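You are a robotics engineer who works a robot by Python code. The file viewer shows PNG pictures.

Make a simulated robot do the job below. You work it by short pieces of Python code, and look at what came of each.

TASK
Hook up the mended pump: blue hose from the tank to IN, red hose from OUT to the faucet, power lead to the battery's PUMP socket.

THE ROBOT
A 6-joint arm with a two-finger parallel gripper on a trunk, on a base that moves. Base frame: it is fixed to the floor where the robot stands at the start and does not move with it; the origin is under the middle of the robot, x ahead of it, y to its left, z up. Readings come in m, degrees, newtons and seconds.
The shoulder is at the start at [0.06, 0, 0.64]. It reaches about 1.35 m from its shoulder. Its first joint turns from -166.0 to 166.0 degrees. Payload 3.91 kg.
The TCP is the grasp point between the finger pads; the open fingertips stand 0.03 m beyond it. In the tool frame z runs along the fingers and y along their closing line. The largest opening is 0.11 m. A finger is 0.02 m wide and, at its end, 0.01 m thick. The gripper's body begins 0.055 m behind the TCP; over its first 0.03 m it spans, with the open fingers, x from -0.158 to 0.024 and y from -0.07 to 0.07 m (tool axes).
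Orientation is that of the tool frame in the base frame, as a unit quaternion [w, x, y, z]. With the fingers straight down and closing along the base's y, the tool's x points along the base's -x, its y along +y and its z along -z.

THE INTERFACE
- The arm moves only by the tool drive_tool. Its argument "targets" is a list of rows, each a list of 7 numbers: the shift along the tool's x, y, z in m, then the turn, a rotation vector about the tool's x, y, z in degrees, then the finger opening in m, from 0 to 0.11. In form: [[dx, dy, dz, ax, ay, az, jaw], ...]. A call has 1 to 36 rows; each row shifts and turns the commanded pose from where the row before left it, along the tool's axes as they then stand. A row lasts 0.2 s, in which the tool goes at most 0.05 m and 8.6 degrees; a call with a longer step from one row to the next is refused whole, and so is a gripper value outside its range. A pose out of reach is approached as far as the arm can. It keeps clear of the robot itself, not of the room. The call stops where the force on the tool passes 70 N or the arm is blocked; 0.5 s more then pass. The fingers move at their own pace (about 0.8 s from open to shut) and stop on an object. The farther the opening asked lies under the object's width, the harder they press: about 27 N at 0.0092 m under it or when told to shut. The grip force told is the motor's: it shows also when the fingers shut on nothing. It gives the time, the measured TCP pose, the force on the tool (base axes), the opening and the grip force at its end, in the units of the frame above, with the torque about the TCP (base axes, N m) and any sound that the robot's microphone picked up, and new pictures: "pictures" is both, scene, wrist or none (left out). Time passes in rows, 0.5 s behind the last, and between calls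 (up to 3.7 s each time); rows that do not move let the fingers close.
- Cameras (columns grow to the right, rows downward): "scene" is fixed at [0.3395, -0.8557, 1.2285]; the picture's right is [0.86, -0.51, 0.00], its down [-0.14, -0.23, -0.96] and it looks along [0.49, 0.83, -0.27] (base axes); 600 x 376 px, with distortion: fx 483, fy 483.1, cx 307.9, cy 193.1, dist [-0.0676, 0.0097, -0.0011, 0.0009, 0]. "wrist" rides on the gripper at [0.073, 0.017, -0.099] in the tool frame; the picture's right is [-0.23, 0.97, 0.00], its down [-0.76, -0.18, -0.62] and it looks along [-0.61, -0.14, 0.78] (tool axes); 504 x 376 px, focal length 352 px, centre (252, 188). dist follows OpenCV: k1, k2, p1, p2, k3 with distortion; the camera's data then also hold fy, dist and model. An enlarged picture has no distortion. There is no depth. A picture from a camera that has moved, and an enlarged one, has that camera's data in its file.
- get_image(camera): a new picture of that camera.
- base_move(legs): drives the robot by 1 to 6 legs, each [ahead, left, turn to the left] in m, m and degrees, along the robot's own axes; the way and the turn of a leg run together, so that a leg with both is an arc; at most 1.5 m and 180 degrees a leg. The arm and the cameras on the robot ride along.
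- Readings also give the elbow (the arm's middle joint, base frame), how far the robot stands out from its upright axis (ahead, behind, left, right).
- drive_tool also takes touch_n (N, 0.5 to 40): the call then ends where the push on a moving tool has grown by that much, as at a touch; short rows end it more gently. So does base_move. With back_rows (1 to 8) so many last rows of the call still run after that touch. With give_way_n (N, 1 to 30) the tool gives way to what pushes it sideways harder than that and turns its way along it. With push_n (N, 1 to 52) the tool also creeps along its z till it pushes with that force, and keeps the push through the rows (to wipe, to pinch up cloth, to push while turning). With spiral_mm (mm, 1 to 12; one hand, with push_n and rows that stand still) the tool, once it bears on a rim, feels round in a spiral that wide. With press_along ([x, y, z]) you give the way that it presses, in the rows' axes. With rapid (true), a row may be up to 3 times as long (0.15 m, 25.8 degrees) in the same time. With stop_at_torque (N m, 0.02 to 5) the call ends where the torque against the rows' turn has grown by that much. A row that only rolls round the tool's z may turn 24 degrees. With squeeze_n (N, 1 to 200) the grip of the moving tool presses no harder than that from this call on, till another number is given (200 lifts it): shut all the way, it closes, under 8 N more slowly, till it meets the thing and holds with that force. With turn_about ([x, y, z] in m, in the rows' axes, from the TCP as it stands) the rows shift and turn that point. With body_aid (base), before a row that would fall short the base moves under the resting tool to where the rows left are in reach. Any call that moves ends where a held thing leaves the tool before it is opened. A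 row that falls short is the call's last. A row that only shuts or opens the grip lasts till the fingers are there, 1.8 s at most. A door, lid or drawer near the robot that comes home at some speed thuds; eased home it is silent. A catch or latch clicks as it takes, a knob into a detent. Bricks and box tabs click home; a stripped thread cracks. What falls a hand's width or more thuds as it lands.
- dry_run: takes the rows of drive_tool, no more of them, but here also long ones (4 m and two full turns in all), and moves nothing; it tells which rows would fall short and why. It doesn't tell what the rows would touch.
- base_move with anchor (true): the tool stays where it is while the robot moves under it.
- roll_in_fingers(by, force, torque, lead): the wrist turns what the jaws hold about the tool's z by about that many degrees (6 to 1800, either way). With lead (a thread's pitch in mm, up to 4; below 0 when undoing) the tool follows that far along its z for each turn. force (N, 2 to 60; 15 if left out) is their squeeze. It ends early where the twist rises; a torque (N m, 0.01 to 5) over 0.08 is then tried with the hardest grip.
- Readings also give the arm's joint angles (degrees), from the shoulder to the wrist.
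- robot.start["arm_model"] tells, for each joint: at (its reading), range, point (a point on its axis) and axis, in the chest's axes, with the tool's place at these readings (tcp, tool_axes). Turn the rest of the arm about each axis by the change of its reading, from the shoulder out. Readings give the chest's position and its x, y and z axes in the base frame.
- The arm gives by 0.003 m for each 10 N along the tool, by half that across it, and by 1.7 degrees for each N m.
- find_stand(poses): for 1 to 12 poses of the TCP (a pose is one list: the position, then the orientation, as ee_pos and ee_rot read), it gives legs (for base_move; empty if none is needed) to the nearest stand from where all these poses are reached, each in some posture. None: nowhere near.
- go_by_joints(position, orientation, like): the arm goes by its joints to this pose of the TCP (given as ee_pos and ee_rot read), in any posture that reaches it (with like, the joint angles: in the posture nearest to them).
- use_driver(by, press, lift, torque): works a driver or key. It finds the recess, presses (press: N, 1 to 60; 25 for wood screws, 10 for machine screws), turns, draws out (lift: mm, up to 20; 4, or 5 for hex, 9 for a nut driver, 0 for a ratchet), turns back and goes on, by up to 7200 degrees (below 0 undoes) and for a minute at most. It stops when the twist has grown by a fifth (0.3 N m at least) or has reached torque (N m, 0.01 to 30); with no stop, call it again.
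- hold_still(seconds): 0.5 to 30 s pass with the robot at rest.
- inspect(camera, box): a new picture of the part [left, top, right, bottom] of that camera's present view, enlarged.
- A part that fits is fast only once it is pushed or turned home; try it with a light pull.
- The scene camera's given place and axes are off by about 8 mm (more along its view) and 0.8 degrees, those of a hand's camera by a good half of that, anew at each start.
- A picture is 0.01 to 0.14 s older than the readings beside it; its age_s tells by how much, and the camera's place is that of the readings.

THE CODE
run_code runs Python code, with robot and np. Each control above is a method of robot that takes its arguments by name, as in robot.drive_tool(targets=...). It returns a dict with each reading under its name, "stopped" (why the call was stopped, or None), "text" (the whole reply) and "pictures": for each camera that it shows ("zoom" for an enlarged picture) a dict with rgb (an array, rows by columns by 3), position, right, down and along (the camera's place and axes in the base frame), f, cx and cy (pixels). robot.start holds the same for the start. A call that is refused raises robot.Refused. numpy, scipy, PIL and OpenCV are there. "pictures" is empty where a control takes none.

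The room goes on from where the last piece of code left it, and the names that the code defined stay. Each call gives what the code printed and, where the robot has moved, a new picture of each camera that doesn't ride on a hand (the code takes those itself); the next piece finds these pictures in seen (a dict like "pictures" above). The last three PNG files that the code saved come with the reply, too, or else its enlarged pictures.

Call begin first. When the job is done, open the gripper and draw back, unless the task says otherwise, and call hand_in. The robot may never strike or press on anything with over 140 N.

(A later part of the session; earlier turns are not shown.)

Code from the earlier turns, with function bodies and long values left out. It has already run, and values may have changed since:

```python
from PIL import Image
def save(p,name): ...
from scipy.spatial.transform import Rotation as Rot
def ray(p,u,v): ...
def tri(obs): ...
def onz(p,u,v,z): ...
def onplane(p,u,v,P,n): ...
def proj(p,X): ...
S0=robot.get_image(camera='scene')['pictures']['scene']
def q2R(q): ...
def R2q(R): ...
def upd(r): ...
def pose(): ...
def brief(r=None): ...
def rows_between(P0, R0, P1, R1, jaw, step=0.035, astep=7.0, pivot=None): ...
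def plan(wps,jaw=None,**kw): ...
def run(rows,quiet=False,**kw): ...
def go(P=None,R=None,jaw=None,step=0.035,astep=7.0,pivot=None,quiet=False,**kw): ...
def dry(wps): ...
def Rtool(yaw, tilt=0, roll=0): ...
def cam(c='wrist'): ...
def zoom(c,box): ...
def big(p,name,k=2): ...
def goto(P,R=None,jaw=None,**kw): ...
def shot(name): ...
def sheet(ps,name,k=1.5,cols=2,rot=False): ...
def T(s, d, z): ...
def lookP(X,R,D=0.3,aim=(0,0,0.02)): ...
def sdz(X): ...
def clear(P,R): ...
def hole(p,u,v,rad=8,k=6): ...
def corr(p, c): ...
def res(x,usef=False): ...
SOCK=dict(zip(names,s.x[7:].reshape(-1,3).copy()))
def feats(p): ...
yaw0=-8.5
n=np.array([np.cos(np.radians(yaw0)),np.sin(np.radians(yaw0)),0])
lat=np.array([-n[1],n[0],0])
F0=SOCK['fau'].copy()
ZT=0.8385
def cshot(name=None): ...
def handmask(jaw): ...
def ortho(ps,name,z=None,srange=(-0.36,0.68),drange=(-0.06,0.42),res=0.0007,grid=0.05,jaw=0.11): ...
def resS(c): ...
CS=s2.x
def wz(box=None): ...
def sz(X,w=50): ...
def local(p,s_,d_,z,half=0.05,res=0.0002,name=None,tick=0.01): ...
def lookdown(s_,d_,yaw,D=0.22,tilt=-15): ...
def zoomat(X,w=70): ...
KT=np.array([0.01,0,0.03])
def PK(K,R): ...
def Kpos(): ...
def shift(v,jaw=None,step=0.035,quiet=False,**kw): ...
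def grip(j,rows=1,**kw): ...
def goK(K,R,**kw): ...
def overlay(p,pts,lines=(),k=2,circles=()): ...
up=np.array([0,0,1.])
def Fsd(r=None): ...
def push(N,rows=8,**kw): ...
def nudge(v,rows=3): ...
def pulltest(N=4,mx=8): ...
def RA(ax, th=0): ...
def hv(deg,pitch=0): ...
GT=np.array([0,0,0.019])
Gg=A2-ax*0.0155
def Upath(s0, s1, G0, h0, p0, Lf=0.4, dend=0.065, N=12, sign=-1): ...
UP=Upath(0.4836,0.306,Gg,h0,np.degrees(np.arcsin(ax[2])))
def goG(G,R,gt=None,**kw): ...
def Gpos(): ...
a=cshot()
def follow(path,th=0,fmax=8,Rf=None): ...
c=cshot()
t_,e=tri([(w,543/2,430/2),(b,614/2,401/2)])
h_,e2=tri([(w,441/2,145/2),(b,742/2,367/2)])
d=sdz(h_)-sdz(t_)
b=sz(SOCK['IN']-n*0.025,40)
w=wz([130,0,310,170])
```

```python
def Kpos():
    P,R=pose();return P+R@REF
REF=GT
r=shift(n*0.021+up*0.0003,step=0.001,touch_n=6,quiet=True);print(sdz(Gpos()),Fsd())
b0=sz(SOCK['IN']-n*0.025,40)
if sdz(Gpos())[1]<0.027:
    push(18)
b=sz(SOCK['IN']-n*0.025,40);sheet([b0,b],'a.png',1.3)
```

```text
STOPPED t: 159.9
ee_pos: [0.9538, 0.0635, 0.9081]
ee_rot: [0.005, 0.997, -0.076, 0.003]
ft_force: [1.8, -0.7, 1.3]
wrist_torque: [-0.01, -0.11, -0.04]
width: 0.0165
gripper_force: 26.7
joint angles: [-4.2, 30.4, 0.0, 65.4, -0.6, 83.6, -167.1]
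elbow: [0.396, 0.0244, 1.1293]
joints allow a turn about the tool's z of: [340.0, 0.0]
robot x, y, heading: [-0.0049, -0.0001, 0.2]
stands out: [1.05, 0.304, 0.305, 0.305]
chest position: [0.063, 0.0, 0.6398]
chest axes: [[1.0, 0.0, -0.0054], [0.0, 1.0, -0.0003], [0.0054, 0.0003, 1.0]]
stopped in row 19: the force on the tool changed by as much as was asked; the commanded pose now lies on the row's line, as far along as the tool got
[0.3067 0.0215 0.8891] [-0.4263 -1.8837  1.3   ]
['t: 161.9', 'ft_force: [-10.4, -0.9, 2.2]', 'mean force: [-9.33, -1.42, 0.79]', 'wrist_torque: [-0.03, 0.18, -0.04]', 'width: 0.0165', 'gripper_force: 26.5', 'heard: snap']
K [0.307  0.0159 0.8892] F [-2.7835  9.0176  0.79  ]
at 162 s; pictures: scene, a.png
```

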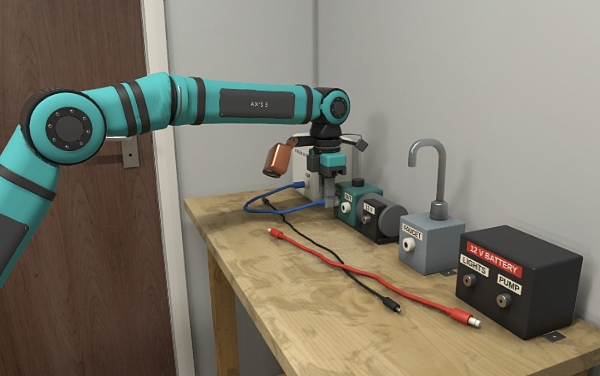

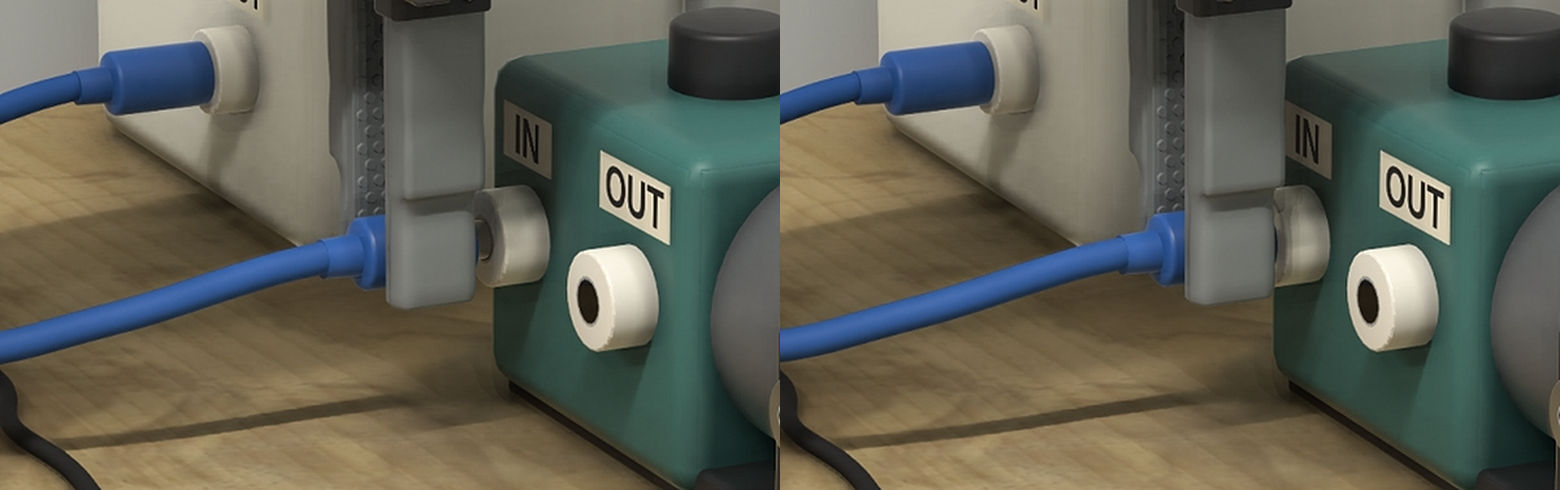

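```python
ok=pulltest(3.5);print(ok)
if ok:
    nudge(n*0.0012);grip(0.032)
    shift(-n*0.006+up*0.05,step=0.01)
    shift(-n*0.1+up*0.06,step=0.02,jaw=0.11)
    goG(T(0.24,0.2,1.0),Rtool(yaw0+103,-10))
    b=sz(SOCK['IN']-n*0.04+lat*0.05,60);big(b,'a.png',1.5)
```

```text
K [0.307  0.0157 0.8891] F [-1.5263  4.8679  1.06  ] [] None
K [0.307  0.0157 0.8891] F [-1.5169  3.8582  1.02  ] [] None
K [0.307  0.0157 0.889 ] F [-2.4166  0.6095  1.36  ] [] None
K [0.307  0.0157 0.889 ] F [-2.7856  0.3723  1.11  ] [] None
K [0.3071 0.0157 0.8889] F [-1.4292 -4.9152  1.29  ] [] None
True
K [0.307  0.0158 0.889 ] F [-2.4134 -0.7651  1.21  ] [] None
t 168.6 pos [0.9595, 0.0626, 0.9082] F [0.4, 0.1, 0.8] T [0.03, -0.04, -0.03] w 0.0314 g 0.1 J [-4.1, 31.1, 0.0, 64.3, -0.6, 84.2, -167.6] stop None
t 170.3 pos [0.9533, 0.0624, 0.957] F [0.9, 0.0, 0.0] T [0.0, 0.02, -0.05] w 0.0314 g 0.1 J [-4.2, 30.5, 0.0, 60.2, -0.6, 88.9, -167.6] stop None
t 172.1 pos [0.8546, 0.0787, 1.0165] F [0.3, 0.5, 0.2] T [-0.01, -0.02, -0.01] w 0.1094 g 0.0 J [-5.7, 19.8, 0.0, 70.5, -0.4, 89.1, -166.0] stop None
t 175.0 pos [0.7651, 0.0269, 1.0192] F [-0.6, -0.6, 0.4] T [-0.02, -0.02, -0.01] w 0.1094 g 0.0 J [-5.1, 10.5, 0.0, 83.2, -10.1, 86.4, -88.4] stop None
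at 175 s; pictures: scene, a.png
```

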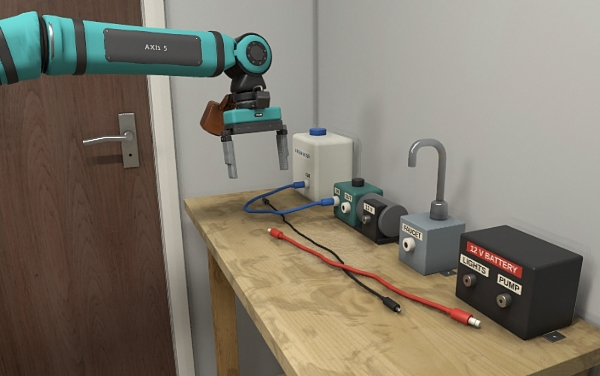

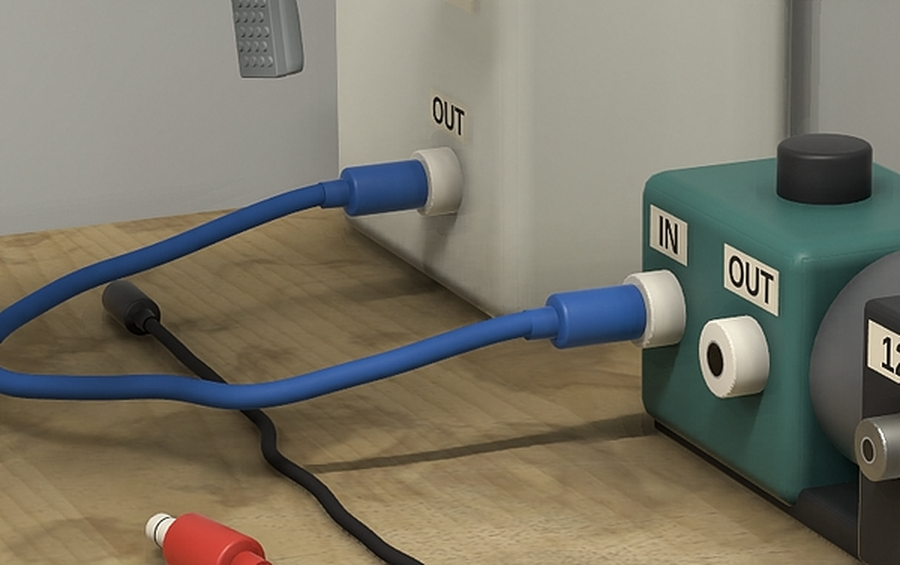

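```python
P,R=lookdown(0.253,0.163,yaw0+103,D=0.24,tilt=-10);print(sdz(P),clear(P,R))
go(P,R)
z1=zoomat(T(0.253,0.163,ZT+0.009),100)
local(z1,0.253,0.163,ZT+0.009,res=0.00012,name='a.png');
```

```text
[0.2394 0.1738 0.9662] {'cam_out': (np.float64(0.159), np.float64(0.173), np.float64(1.097)), 'cam_low': (np.float64(0.168), np.float64(0.175), np.float64(1.075)), 'orL1': (np.float64(0.355), np.float64(0.262), np.float64(1.009)), 'orL2': (np.float64(0.382), np.float64(0.145), np.float64(1.009)), 'orF1': (np.float64(0.391), np.float64(0.27), np.float64(1.018)), 'orF2': (np.float64(0.418), np.float64(0.153), np.float64(1.018)), 'f1': (np.float64(0.22), np.float64(0.236), np.float64(0.937)), 'f2': (np.float64(0.249), np.float64(0.109), np.float64(0.937))}
t 176.2 pos [0.7949, 0.0174, 0.969] F [0.6, -0.4, 0.5] T [-0.01, 0.01, 0.01] w 0.1094 g 0.0 J [-4.0, 13.2, 0.0, 84.9, -9.7, 81.7, -89.2] stop None
at 176 s; pictures: scene, a.png
```

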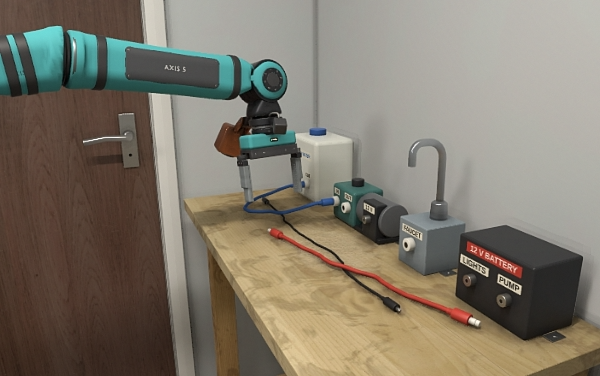

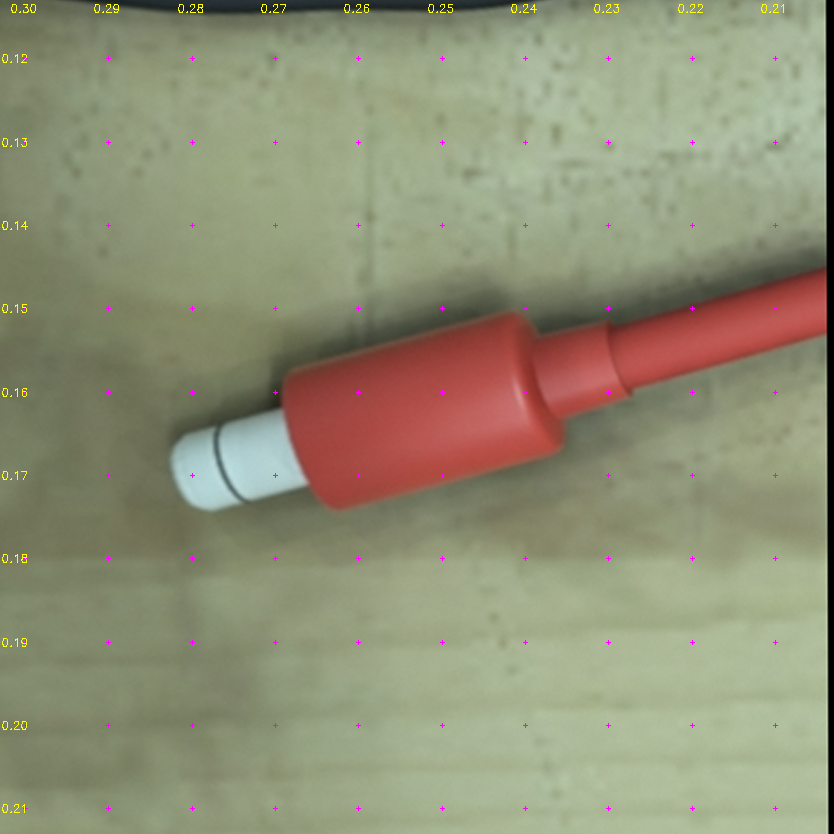

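```python
REF=KT
def pick(front,head,tilt,back,jaw=0.04,close=0.024,hover=0.07,R=None,ref=None):
    ref=KT if ref is None else ref
    R=Rtool(head,tilt) if R is None else R
    K=T(front[0],front[1],ZT+0.002)-hv(head)*back
    goG(K+up*hover,R,gt=ref,jaw=jaw,quiet=True);goG(K+up*0.02,R,gt=ref,step=0.02,quiet=True);goG(K+up*0.005,R,gt=ref,step=0.01,quiet=True)
    P,Rm=pose();e=K-(P+Rm@ref);e[2]=0
    rows=plan([(P+e*0.7-up*0.001,Rm),(P+e*0.7-up*0.010,Rm)],step=0.001)
    r=upd(robot.drive_tool(targets=rows,touch_n=3));P,Rm=pose();print('touch',r['stopped'] is not None,sdz(P+Rm@ref),'want',sdz(K),r['ft_force'])
    nudge(up*0.001,1)
    return K
K=pick((0.2663,0.1662),yaw0+104.8,20,0.023)
a=cshot();b=sz(K,40);sheet([a,b],'a.png',1.4)
```

```text
touch True [0.2442 0.1592 0.8391] want [0.2441 0.1603 0.8405] [-0.6, -0.7, 1.3]
K [0.2449 0.159  0.8407] F [-0.2763  1.172  -0.6   ] [] None
at 183 s; pictures: scene, a.png
```

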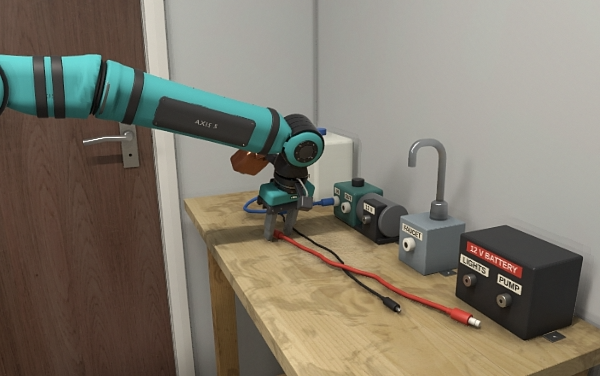

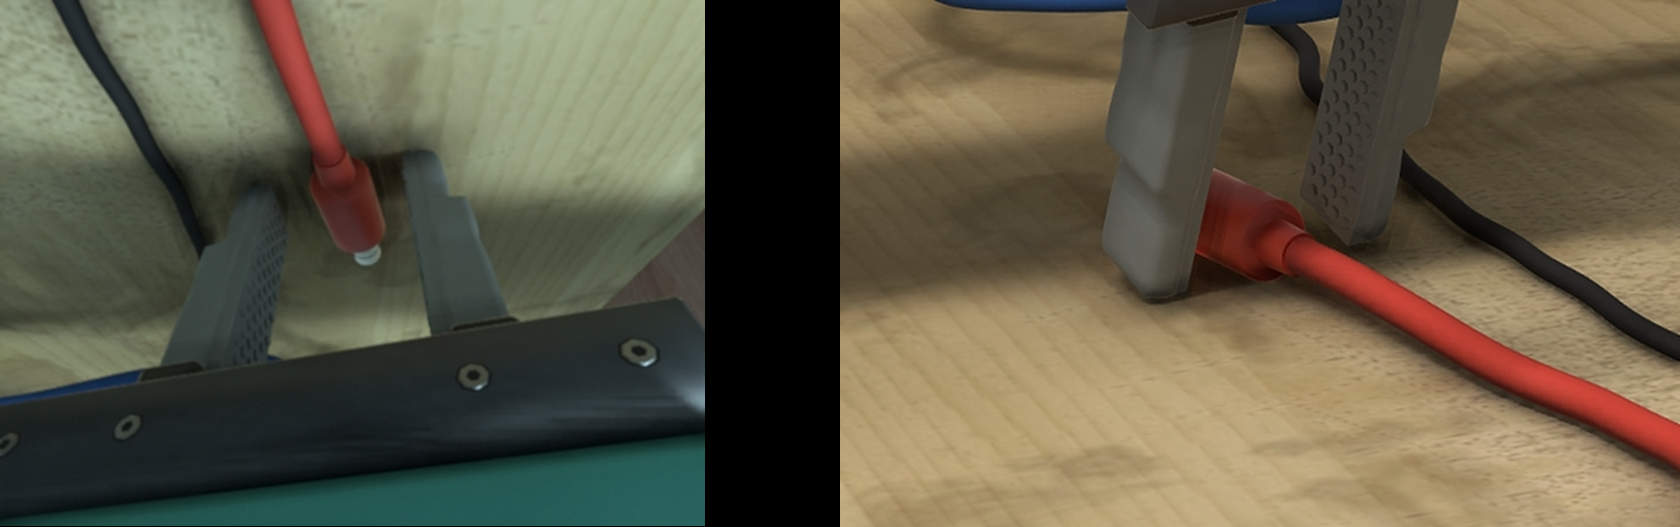

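```python
grip(0.024);grip(0.0,3);print(sdz(Kpos()))
shift(up*0.07,step=0.012)
s1=cam('scene')
goK(T(0.235,0.15,0.93),Rtool(yaw0+70,20),step=0.015,astep=3);s2_=cam('scene')
goK(T(0.235,0.13,0.93),Rtool(yaw0+40,20),step=0.015,astep=3);s3=cam('scene')
sheet([s1,s2_,s3,cshot()],'a.png',1.3)
```

```text
t 184.2 pos [0.8091, 0.0217, 0.8721] F [-0.4, 0.7, 0.5] T [-0.01, 0.03, 0.0] w 0.0244 g 0.0 J [3.8, 17.2, 0.0, 90.7, 20.6, 76.5, -105.7] stop None
t 185.2 pos [0.809, 0.0214, 0.8717] F [-0.1, 0.6, 0.8] T [-0.02, 0.04, -0.02] w 0.0161 g 26.9 J [3.7, 17.2, 0.0, 90.6, 20.6, 76.6, -105.7] stop None
[0.2449 0.1591 0.8401]
t 186.9 pos [0.8085, 0.0211, 0.9422] F [-0.4, -0.2, -0.3] T [0.06, 0.01, 0.0] w 0.0161 g 27.3 J [3.7, 16.0, 0.0, 84.9, 20.2, 83.2, -103.2] stop None
t 190.0 pos [0.8146, 0.0106, 0.9625] F [-0.1, 0.6, -0.6] T [0.05, 0.01, 0.03] w 0.0161 g 27.3 J [4.1, 12.2, 0.0, 87.9, 19.2, 71.6, -70.0] stop None
t 192.7 pos [0.8367, 0.0078, 0.9621] F [0.4, 0.3, -0.2] T [0.05, -0.03, 0.02] w 0.0161 g 27.3 J [2.4, 11.7, 0.0, 88.8, 12.5, 63.2, -38.1] stop None
at 193 s; pictures: scene, a.png
```

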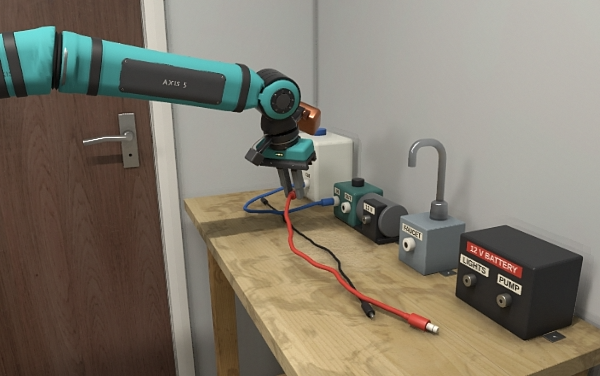

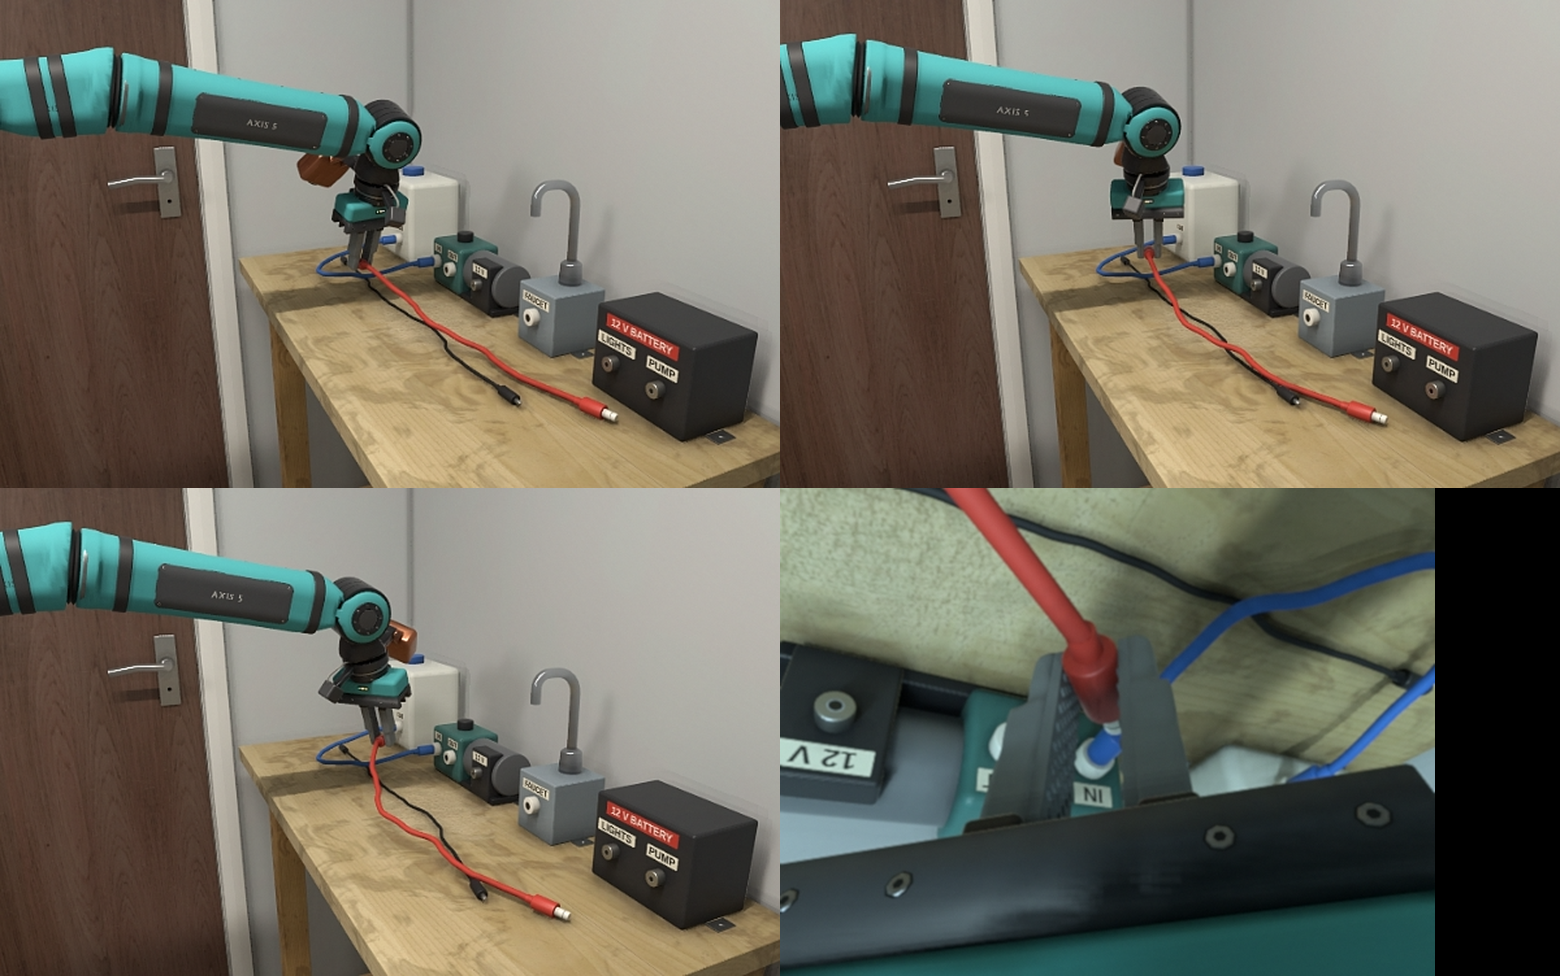

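```python
goK(T(0.245,0.10,0.93),Rtool(yaw0+20,20),step=0.015,astep=3);s1=cam('scene')
goK(T(0.25,0.08,0.92),Rtool(yaw0,20),step=0.015,astep=3);s2_=cam('scene')
goK(T(0.2503,0.062,0.8795),Rtool(yaw0,20),step=0.01);print(sdz(Kpos()))
sheet([s1,s2_],'c.png',1.3)
SK=SOCK['OUT']
b=sz(SK-n*0.025,40);w=wz([190,90,330,230])
Image.fromarray(overlay(b,[],[(SK,SK-n*0.1)])).save('a.png');Image.fromarray(overlay(w,[SK],[(SK,SK-n*0.1)])).save('b.png')
```

```text
t 195.3 pos [0.8653, 0.0135, 0.9598] F [0.3, -0.5, -0.9] T [-0.04, -0.06, 0.09] w 0.0161 g 27.3 J [0.1, 13.6, 0.0, 86.2, 4.6, 60.4, -13.5] stop None
t 197.9 pos [0.8873, 0.0165, 0.9511] F [-0.7, 0.1, 0.1] T [0.01, -0.01, 0.01] w 0.0161 g 27.2 J [-2.1, 15.9, 0.0, 84.1, -4.2, 60.1, 12.3] stop None
t 200.0 pos [0.9047, 0.0141, 0.9099] F [-1.0, 0.1, -0.4] T [-0.02, 0.01, 0.03] w 0.0161 g 26.6 J [-1.9, 18.0, 0.0, 85.3, -4.3, 56.9, 12.3] stop None
[0.2508 0.0621 0.8783]
at 202 s; pictures: scene, c.png, a.png, b.png
```

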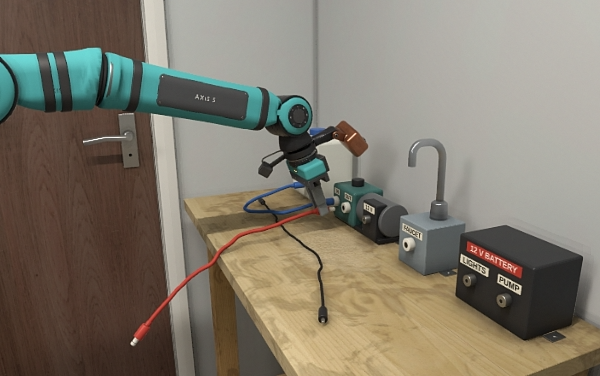

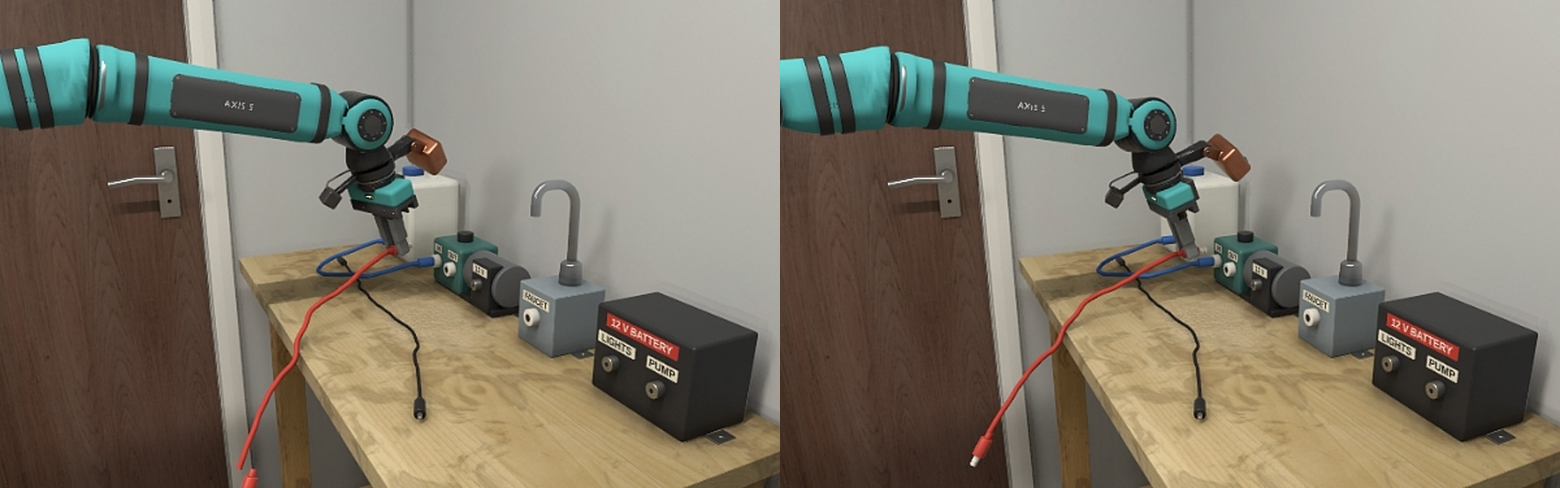

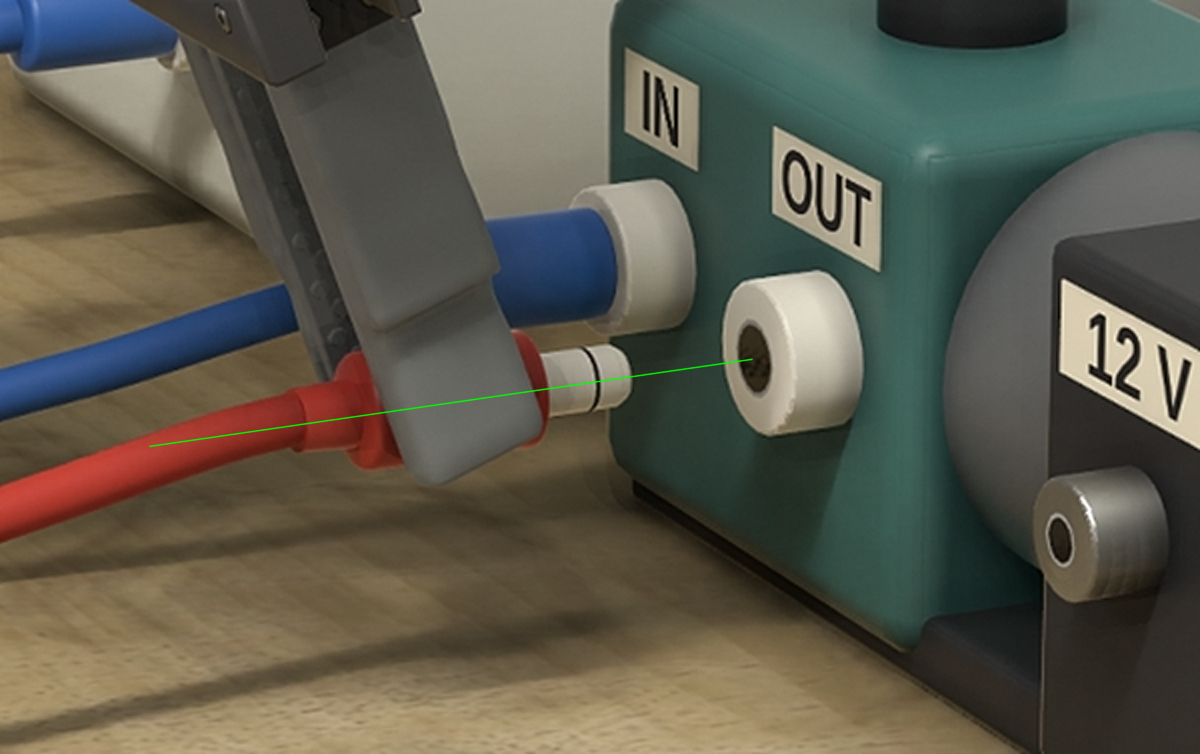

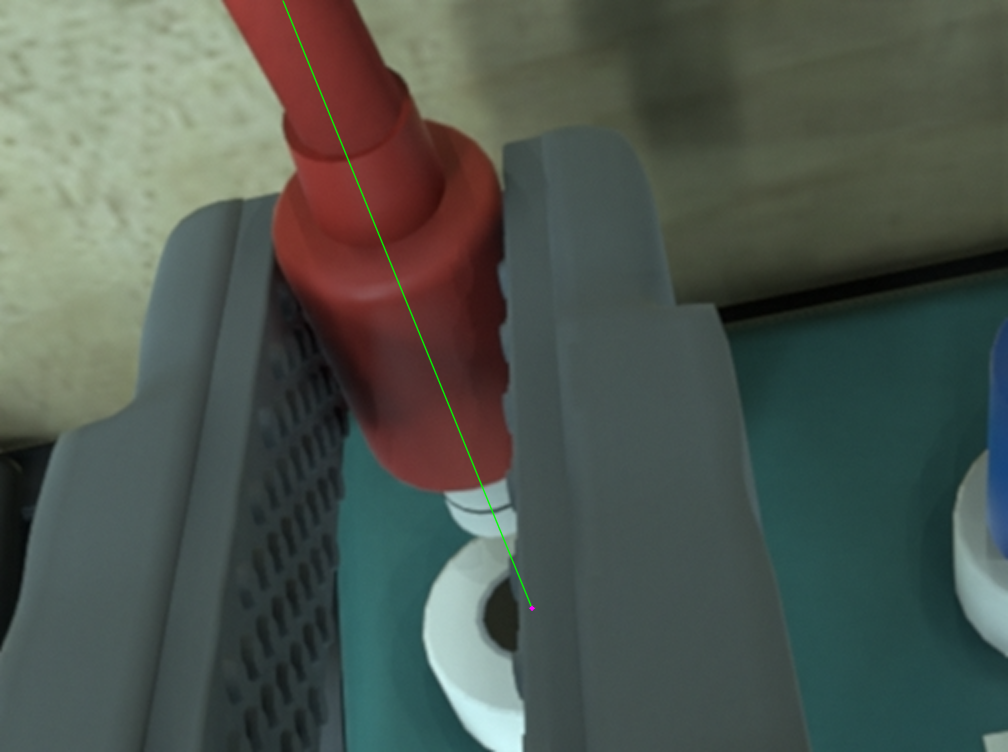

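```python
shift(n*0.016,step=0.004);print(sdz(Kpos()))
b00=sz(SK-n*0.025,40);w=wz([190,90,330,230])
sheet([overlay(b00,[],[(SK,SK-n*0.1)],k=1),overlay(w,[SK],[(SK,SK-n*0.1)],k=1)],'a.png',1.6)
```

```text
t 203.1 pos [0.9197, 0.0123, 0.9112] F [0.2, -0.2, -0.3] T [0.01, -0.03, -0.02] w 0.0161 g 27.0 J [-1.6, 19.5, 0.0, 83.1, -4.2, 57.5, 12.0] stop None
[0.2513 0.047  0.8796]
at 203 s; pictures: scene, a.png
```

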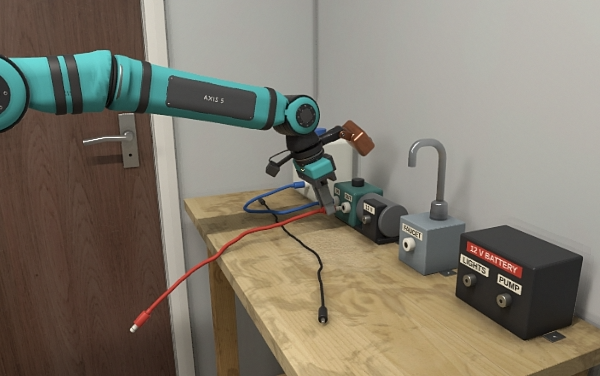

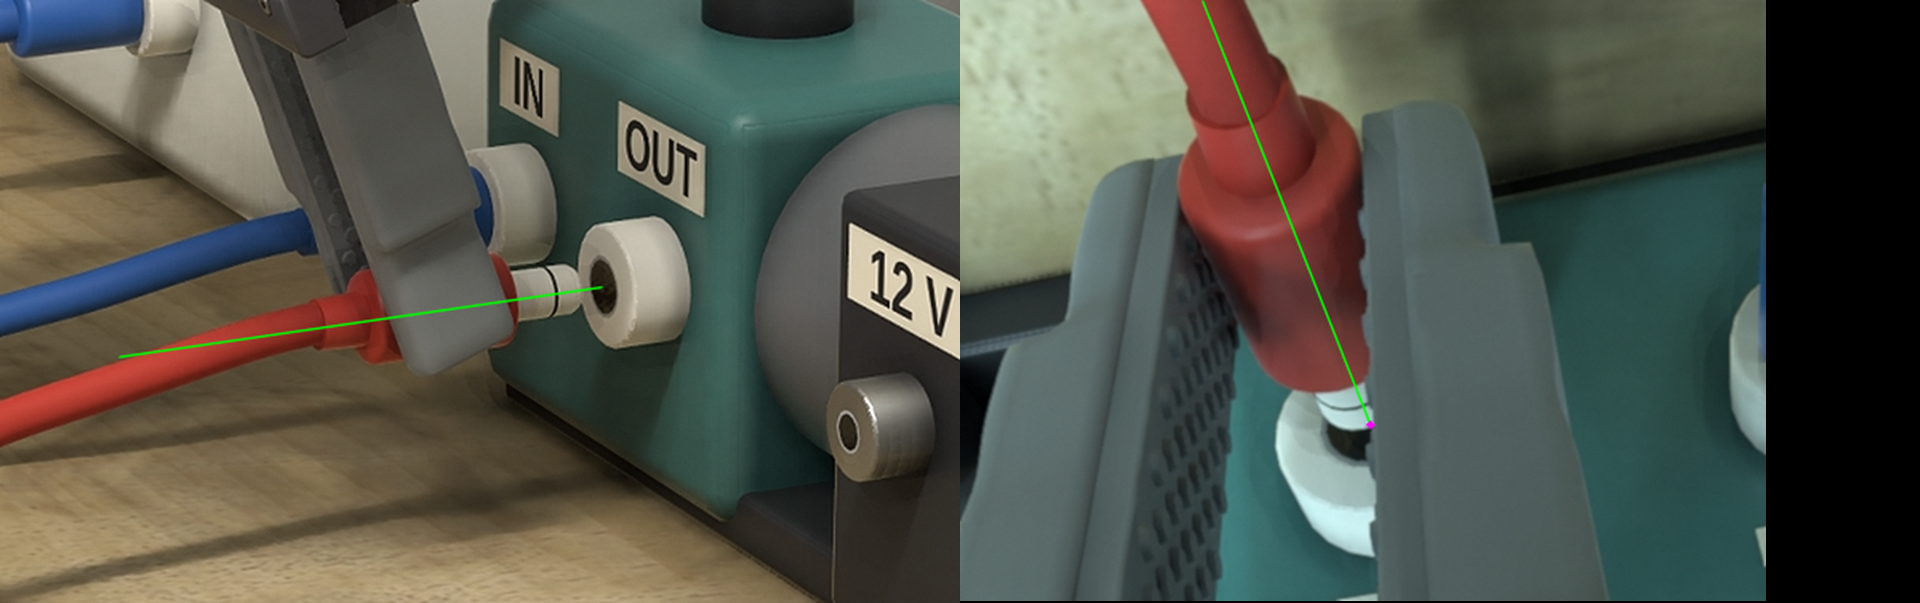

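```python
def slide(v,length,tn=6):
    P,R=pose();rows=plan([(P+np.array(v)+n*0.002,R),(P+np.array(v)+n*length,R)],step=0.001)
    r=upd(robot.drive_tool(targets=rows,touch_n=tn));print('touch' if r['stopped'] else 'no touch',sdz(Kpos()),Fsd(),[l for l in r['text'].split('\n') if 'heard' in l]);return r
slide(-lat*0.0005-up*0.0005,0.023)
b0=sz(SK-n*0.025,40)
if sdz(Kpos())[1]<0.034:
    r=push(18)
    if 'snap' in r['text']: ok=pulltest(3.5);print(ok)
b=sz(SK-n*0.025,40);sheet([b0,b],'a.png',1.3)
```

```text
touch [0.2488 0.0305 0.88  ] [ 1.8439 -0.8366 -1.7   ] []
['t: 210.0', 'ft_force: [-10.8, 2.3, -3.0]', 'mean force: [-9.93, 2.24, -1.95]', 'wrist_torque: [0.05, 0.27, 0.06]', 'width: 0.0161', 'gripper_force: 26.9', 'heard: snap']
K [0.2491 0.025  0.8801] F [ 0.7476 10.152  -1.95  ]
K [0.2492 0.0247 0.8799] F [ 0.7032  8.4872 -1.04  ] [] None
K [0.2491 0.0247 0.8798] F [-0.4146  5.9541 -0.42  ] [] None
K [0.2492 0.0246 0.8798] F [ 0.59    0.1792 -1.34  ] [] None
K [0.2491 0.0247 0.8797] F [ 2.9047 -3.2665 -1.09  ] [] None
K [0.2501 0.0236 0.8807] F [ 3.3506 -7.2645 -0.71  ] [] None
True
at 215 s; pictures: scene, a.png
```

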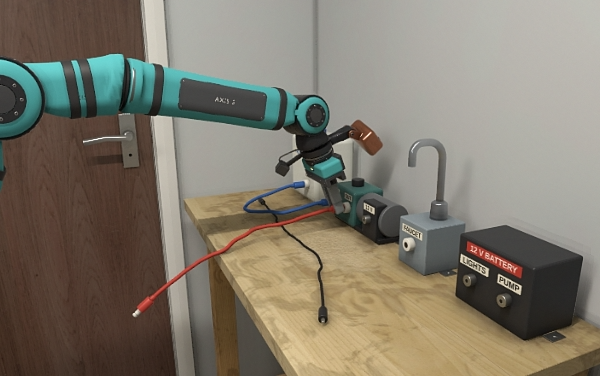

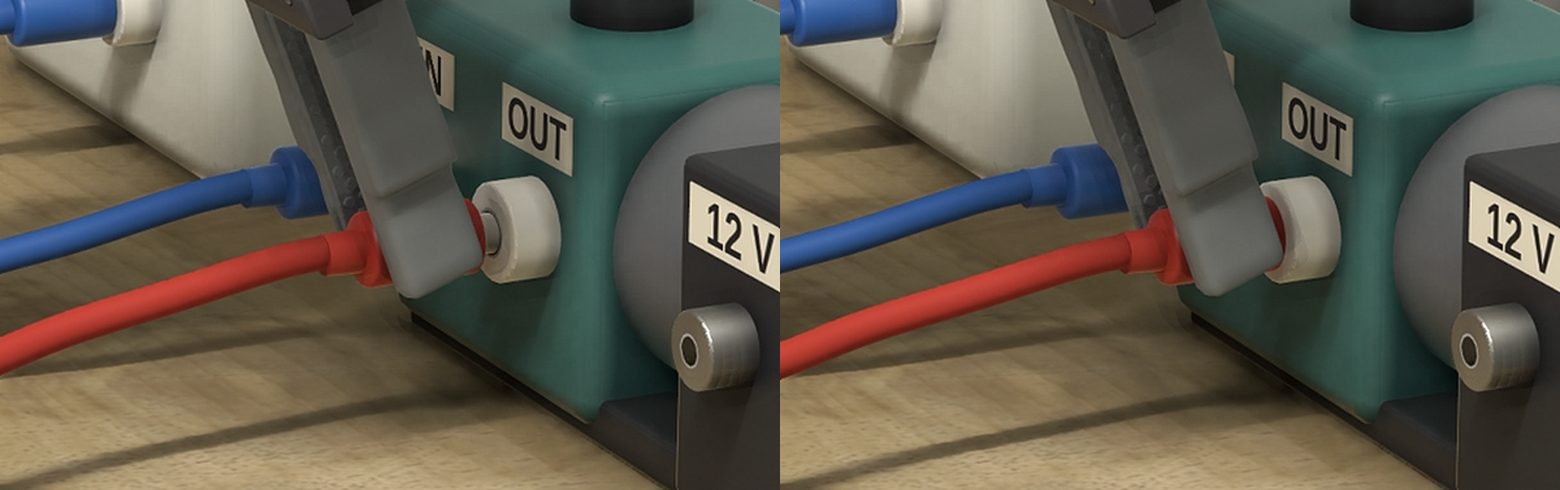

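```python
nudge(n*0.0015);grip(0.03)
shift(-n*0.015+up*0.05,step=0.01)
shift(-n*0.1+up*0.06,step=0.02,jaw=0.11)
zb=corr(zoom('scene',[105,275,185,325]),CS)
for s_ in(0.12,0.16,0.20,0.24):
    print(sdz(onplane(corr(S0,CS),144,305,T(s_,0,0),lat)))
X=T(0.18,0.47,0.77);R=Rtool(yaw0+15,0);P=lookP(X,R,0.28,aim=(0.01,0,0.02));print(sdz(P))
go(T(0.2,0.48,1.02),R);go(P,R)
a=cshot();big(a,'a.png',1.5)
```

```text
K [0.2501 0.0236 0.8808] F [ 3.787  -4.7727 -1.28  ] [] None
t 217.5 pos [0.9429, 0.0073, 0.9127] F [0.1, -0.4, 0.1] T [0.04, 0.0, 0.0] w 0.0303 g 0.1 J [-1.2, 21.7, 0.0, 79.9, -3.6, 58.5, 10.9] stop None
t 219.3 pos [0.9271, 0.0088, 0.9623] F [-0.2, -0.4, 1.1] T [-0.01, 0.01, -0.01] w 0.0303 g 0.1 J [-1.3, 19.9, 0.0, 77.3, -3.5, 62.9, 10.7] stop None
t 221.0 pos [0.8283, 0.0234, 1.0205] F [-0.3, 0.0, 0.2] T [-0.01, -0.01, -0.02] w 0.1102 g 0.1 J [-2.8, 9.8, 0.0, 84.9, -4.1, 65.6, 12.6] stop None
[0.12   0.4602 0.806 ]
[0.16   0.4587 0.7854]
[0.2    0.4573 0.7649]
[0.24   0.4558 0.7443]
[0.1827 0.5297 0.9165]
t 223.6 pos [0.4823, 0.0259, 1.0205] F [1.4, -0.3, -0.6] T [-0.02, -0.02, 0.01] w 0.1102 g 0.0 J [-3.5, -16.9, 0.0, 111.1, -0.1, 85.5, -3.1] stop None
t 225.0 pos [0.4309, 0.0162, 0.9198] F [-0.3, 0.5, -0.5] T [0.04, -0.01, 0.01] w 0.1102 g 0.1 J [-2.3, -21.1, 0.0, 124.7, 0.3, 76.7, -4.4] stop None
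at 225 s; pictures: scene, a.png
```

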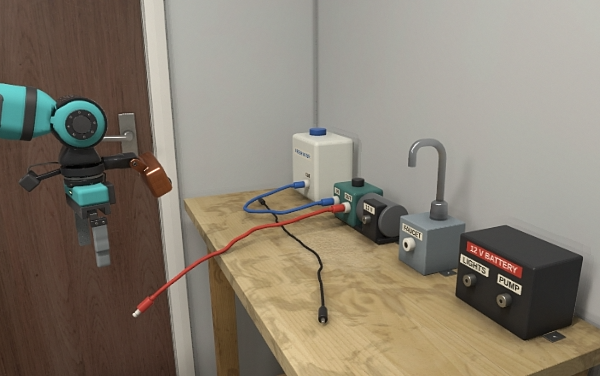

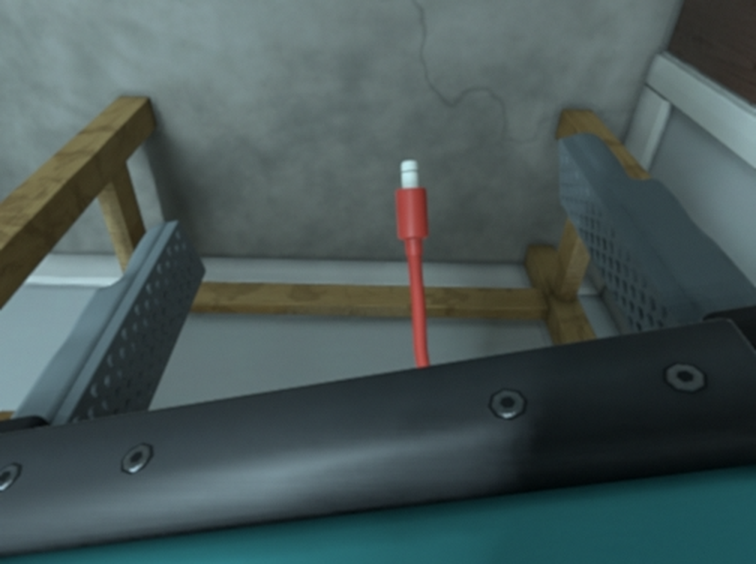

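```python
w=wz([215,90,335,190]);big(w,'a.png',2)
zb=corr(zoom('scene',[115,287,175,324]),CS);big(zb,'b.png',2)
```

```text
at 225 s; pictures: a.png, b.png
```

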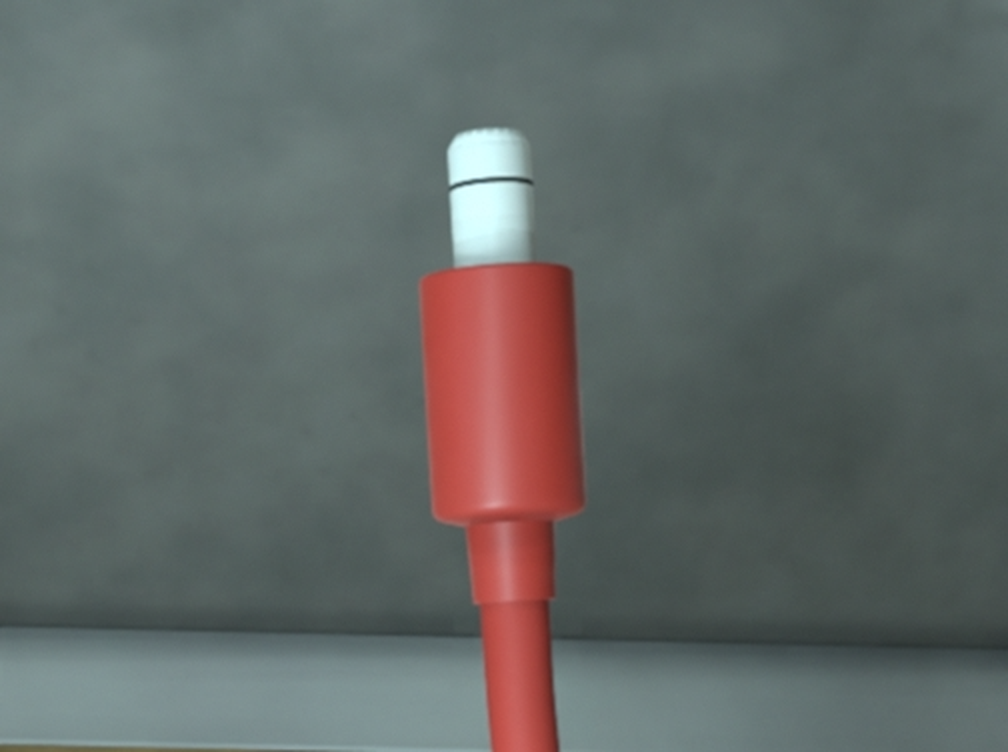

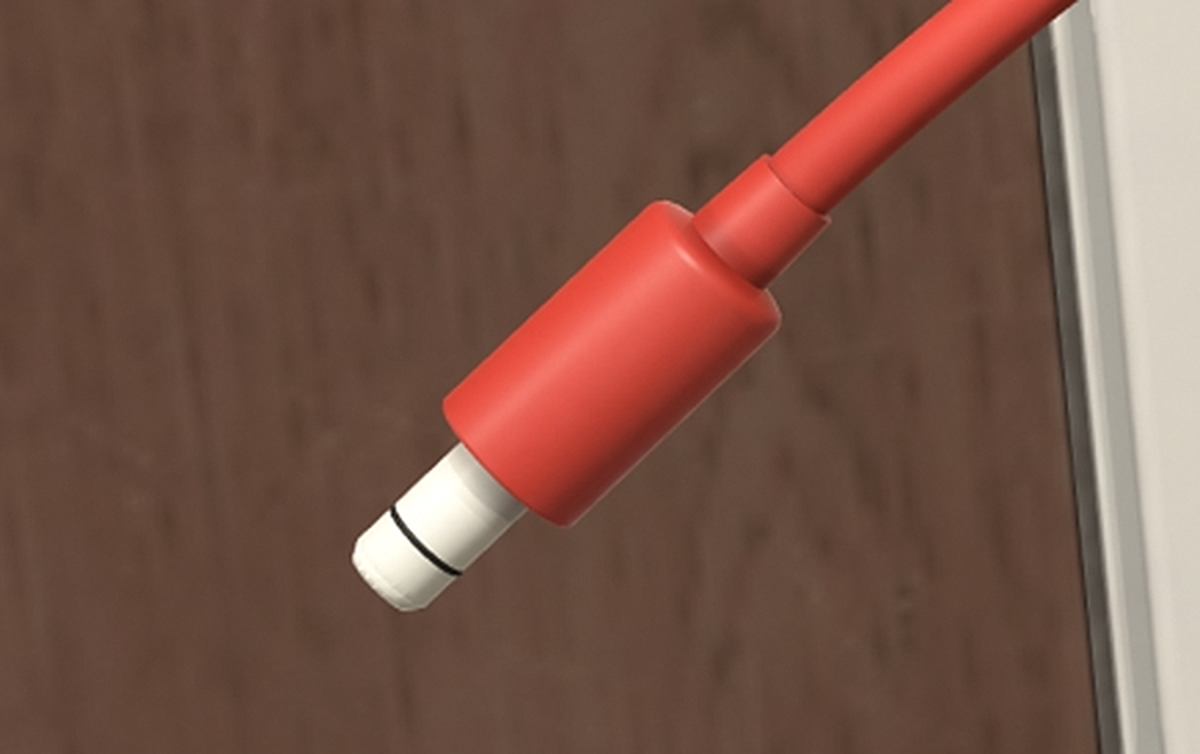

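```python
A1,e1=tri([(w,491/2,186/2),(zb,427/2,540/2)]);A2,e2=tri([(w,496/2,276/2),(zb,507/2,463/2)]);A3,e3=tri([(w,514/2,600/2),(zb,799/2,187/2)])
print(sdz(A1),e1,sdz(A2),e2,sdz(A3),e3)
ax=(A1-A3)/np.linalg.norm(A1-A3);print(ax,np.linalg.norm(A2-A3),np.degrees(np.arctan2(ax[1],ax[0])),np.degrees(np.arcsin(ax[2])))
def RB(ax,th,roll=0):
    # plug along the tool's -x side; roll>0: wrist leans to the plug's left
    yaw=np.degrees(np.arctan2(ax[1],ax[0]));p=np.degrees(np.arcsin(ax[2]/np.linalg.norm(ax)))
    return Rot.from_euler('z',yaw,degrees=True).as_matrix()@Rot.from_euler('y',-p,degrees=True).as_matrix()@Rtool(0,th,-roll)
def prism(poly,y0,y1,m=8):
    pts=[]
    for i in range(len(poly)):
        a=np.array(poly[i]);b_=np.array(poly[(i+1)%len(poly)])
        for t in np.linspace(0,1,m,endpoint=False):
            q=a+(b_-a)*t
            for y in np.linspace(y0,y1,13): pts.append((q[0],y,q[1]))
    c=np.mean(poly,0)
    for y in(y0,y1): pts+= [(c[0]+(p[0]-c[0])*k,y,c[1]+(p[1]-c[1])*k) for p in poly for k in(0,.33,.66)]
    return np.array(pts)
HAND={'orange':prism([(-0.105,-0.053),(-0.158,-0.06),(-0.158,-0.09),(-0.125,-0.14),(-0.09,-0.13)],-0.06,0.06),
'brk':prism([(0,-0.115),(-0.1,-0.115),(-0.1,-0.145),(0,-0.145)],-0.02,0.02),
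'body':prism([(0.026,-0.055),(-0.026,-0.055),(-0.026,-0.11),(0.026,-0.11)],-0.07,0.07),
'box':prism([(-0.024,-0.06),(-0.047,-0.06),(-0.047,-0.1),(-0.024,-0.1)],-0.03,0.03),
'wrist':prism([(0.05,-0.11),(-0.05,-0.11),(-0.05,-0.26),(0.05,-0.26)],-0.06,0.06),
'cam':prism([(0.065,-0.115),(0.082,-0.093),(0.1,-0.115),(0.082,-0.135)],0.003,0.04)}
spout=[T(0,-0.072,z) for z in np.arange(0.93,1.045,0.005)]+[T(0,-0.038-0.034*np.cos(t),1.042+0.034*np.sin(t)) for t in np.linspace(0,np.pi,20)]+[T(0,-0.004,1.033)]
spout=np.array(spout)
BOX={'fau':((-0.04,0.04),(-0.1,-0.013),0.935),'bat':((-0.275,-0.125),(-0.112,-0.013),0.953),'pump':((0.11,0.335),(-0.11,-0.013),0.94),'tank':((0.435,0.595),(-0.14,-0.013),1.007),'table':((-0.33,0.65),(-0.2,0.302),0.84)}
def gaps(P,R):
    out={}
    for k,pts in HAND.items():
        X=P+pts@R.T;S_=np.c_[(X-F0)@lat,-(X-F0)@n,X[:,2]]
        g={'spout':np.linalg.norm(X[:,None]-spout[None],axis=2).min()-0.008,'wall':S_[:,1].min()+0.135}
        for b_,(sr,dr,zt) in BOX.items():
            dd=np.c_[np.maximum(sr[0]-S_[:,0],S_[:,0]-sr[1]),np.maximum(dr[0]-S_[:,1],S_[:,1]-dr[1]),S_[:,2]-zt]
            g[b_]=np.where(dd.max(1)>0,np.linalg.norm(np.maximum(dd,0),axis=1),dd.max(1)).min()
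        j=min(g,key=g.get);out[k]=(j,round(float(g[j]),3))
    return out
def mingap(P,R):
    g=gaps(P,R);k=min(g,key=lambda k:g[k][1]);return k,g[k]
for th in (25,35,45):
    for ro in (25,35,45):
        R=RB(n,th,ro);P=T(0,0.018,0.8863)-R@GT;print(th,ro,gaps(P,R))
```

```text
[0.2061 0.4732 0.7462] [0.0003, 0.0003] [0.2069 0.4649 0.7524] [0.0003, 0.0003] [0.21   0.4347 0.7745] [0.0, 0.0]
[-0.8056  0.0386 -0.5912] 0.037595253941034246 177.25887726338138 -36.244654665909664
25 25 {'orange': ('spout', -0.004), 'brk': ('spout', 0.04), 'body': ('pump', 0.041), 'box': ('spout', 0.035), 'wrist': ('spout', 0.024), 'cam': ('table', 0.09)}
25 35 {'orange': ('pump', 0.002), 'brk': ('pump', 0.064), 'body': ('spout', 0.039), 'box': ('fau', 0.036), 'wrist': ('spout', 0.035), 'cam': ('table', 0.078)}
25 45 {'orange': ('pump', -0.014), 'brk': ('pump', 0.045), 'body': ('table', 0.036), 'box': ('pump', 0.031), 'wrist': ('pump', 0.04), 'cam': ('table', 0.065)}
35 25 {'orange': ('spout', -0.002), 'brk': ('spout', 0.047), 'body': ('pump', 0.054), 'box': ('fau', 0.049), 'wrist': ('spout', 0.047), 'cam': ('table', 0.07)}
35 35 {'orange': ('pump', 0.01), 'brk': ('spout', 0.072), 'body': ('table', 0.044), 'box': ('fau', 0.048), 'wrist': ('spout', 0.054), 'cam': ('table', 0.06)}
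35 45 {'orange': ('pump', -0.012), 'brk': ('pump', 0.057), 'body': ('table', 0.029), 'box': ('pump', 0.045), 'wrist': ('table', 0.058), 'cam': ('table', 0.05)}
45 25 {'orange': ('spout', -0.002), 'brk': ('spout', 0.061), 'body': ('table', 0.047), 'box': ('fau', 0.061), 'wrist': ('spout', 0.07), 'cam': ('table', 0.049)}
45 35 {'orange': ('pump', 0.016), 'brk': ('spout', 0.083), 'body': ('table', 0.034), 'box': ('fau', 0.06), 'wrist': ('table', 0.058), 'cam': ('table', 0.041)}
45 45 {'orange': ('pump', -0.0), 'brk': ('pump', 0.074), 'body': ('table', 0.021), 'box': ('pump', 0.06), 'wrist': ('table', 0.043), 'cam': ('table', 0.033)}
at 225 s; pictures: none, as the robot has not moved
```

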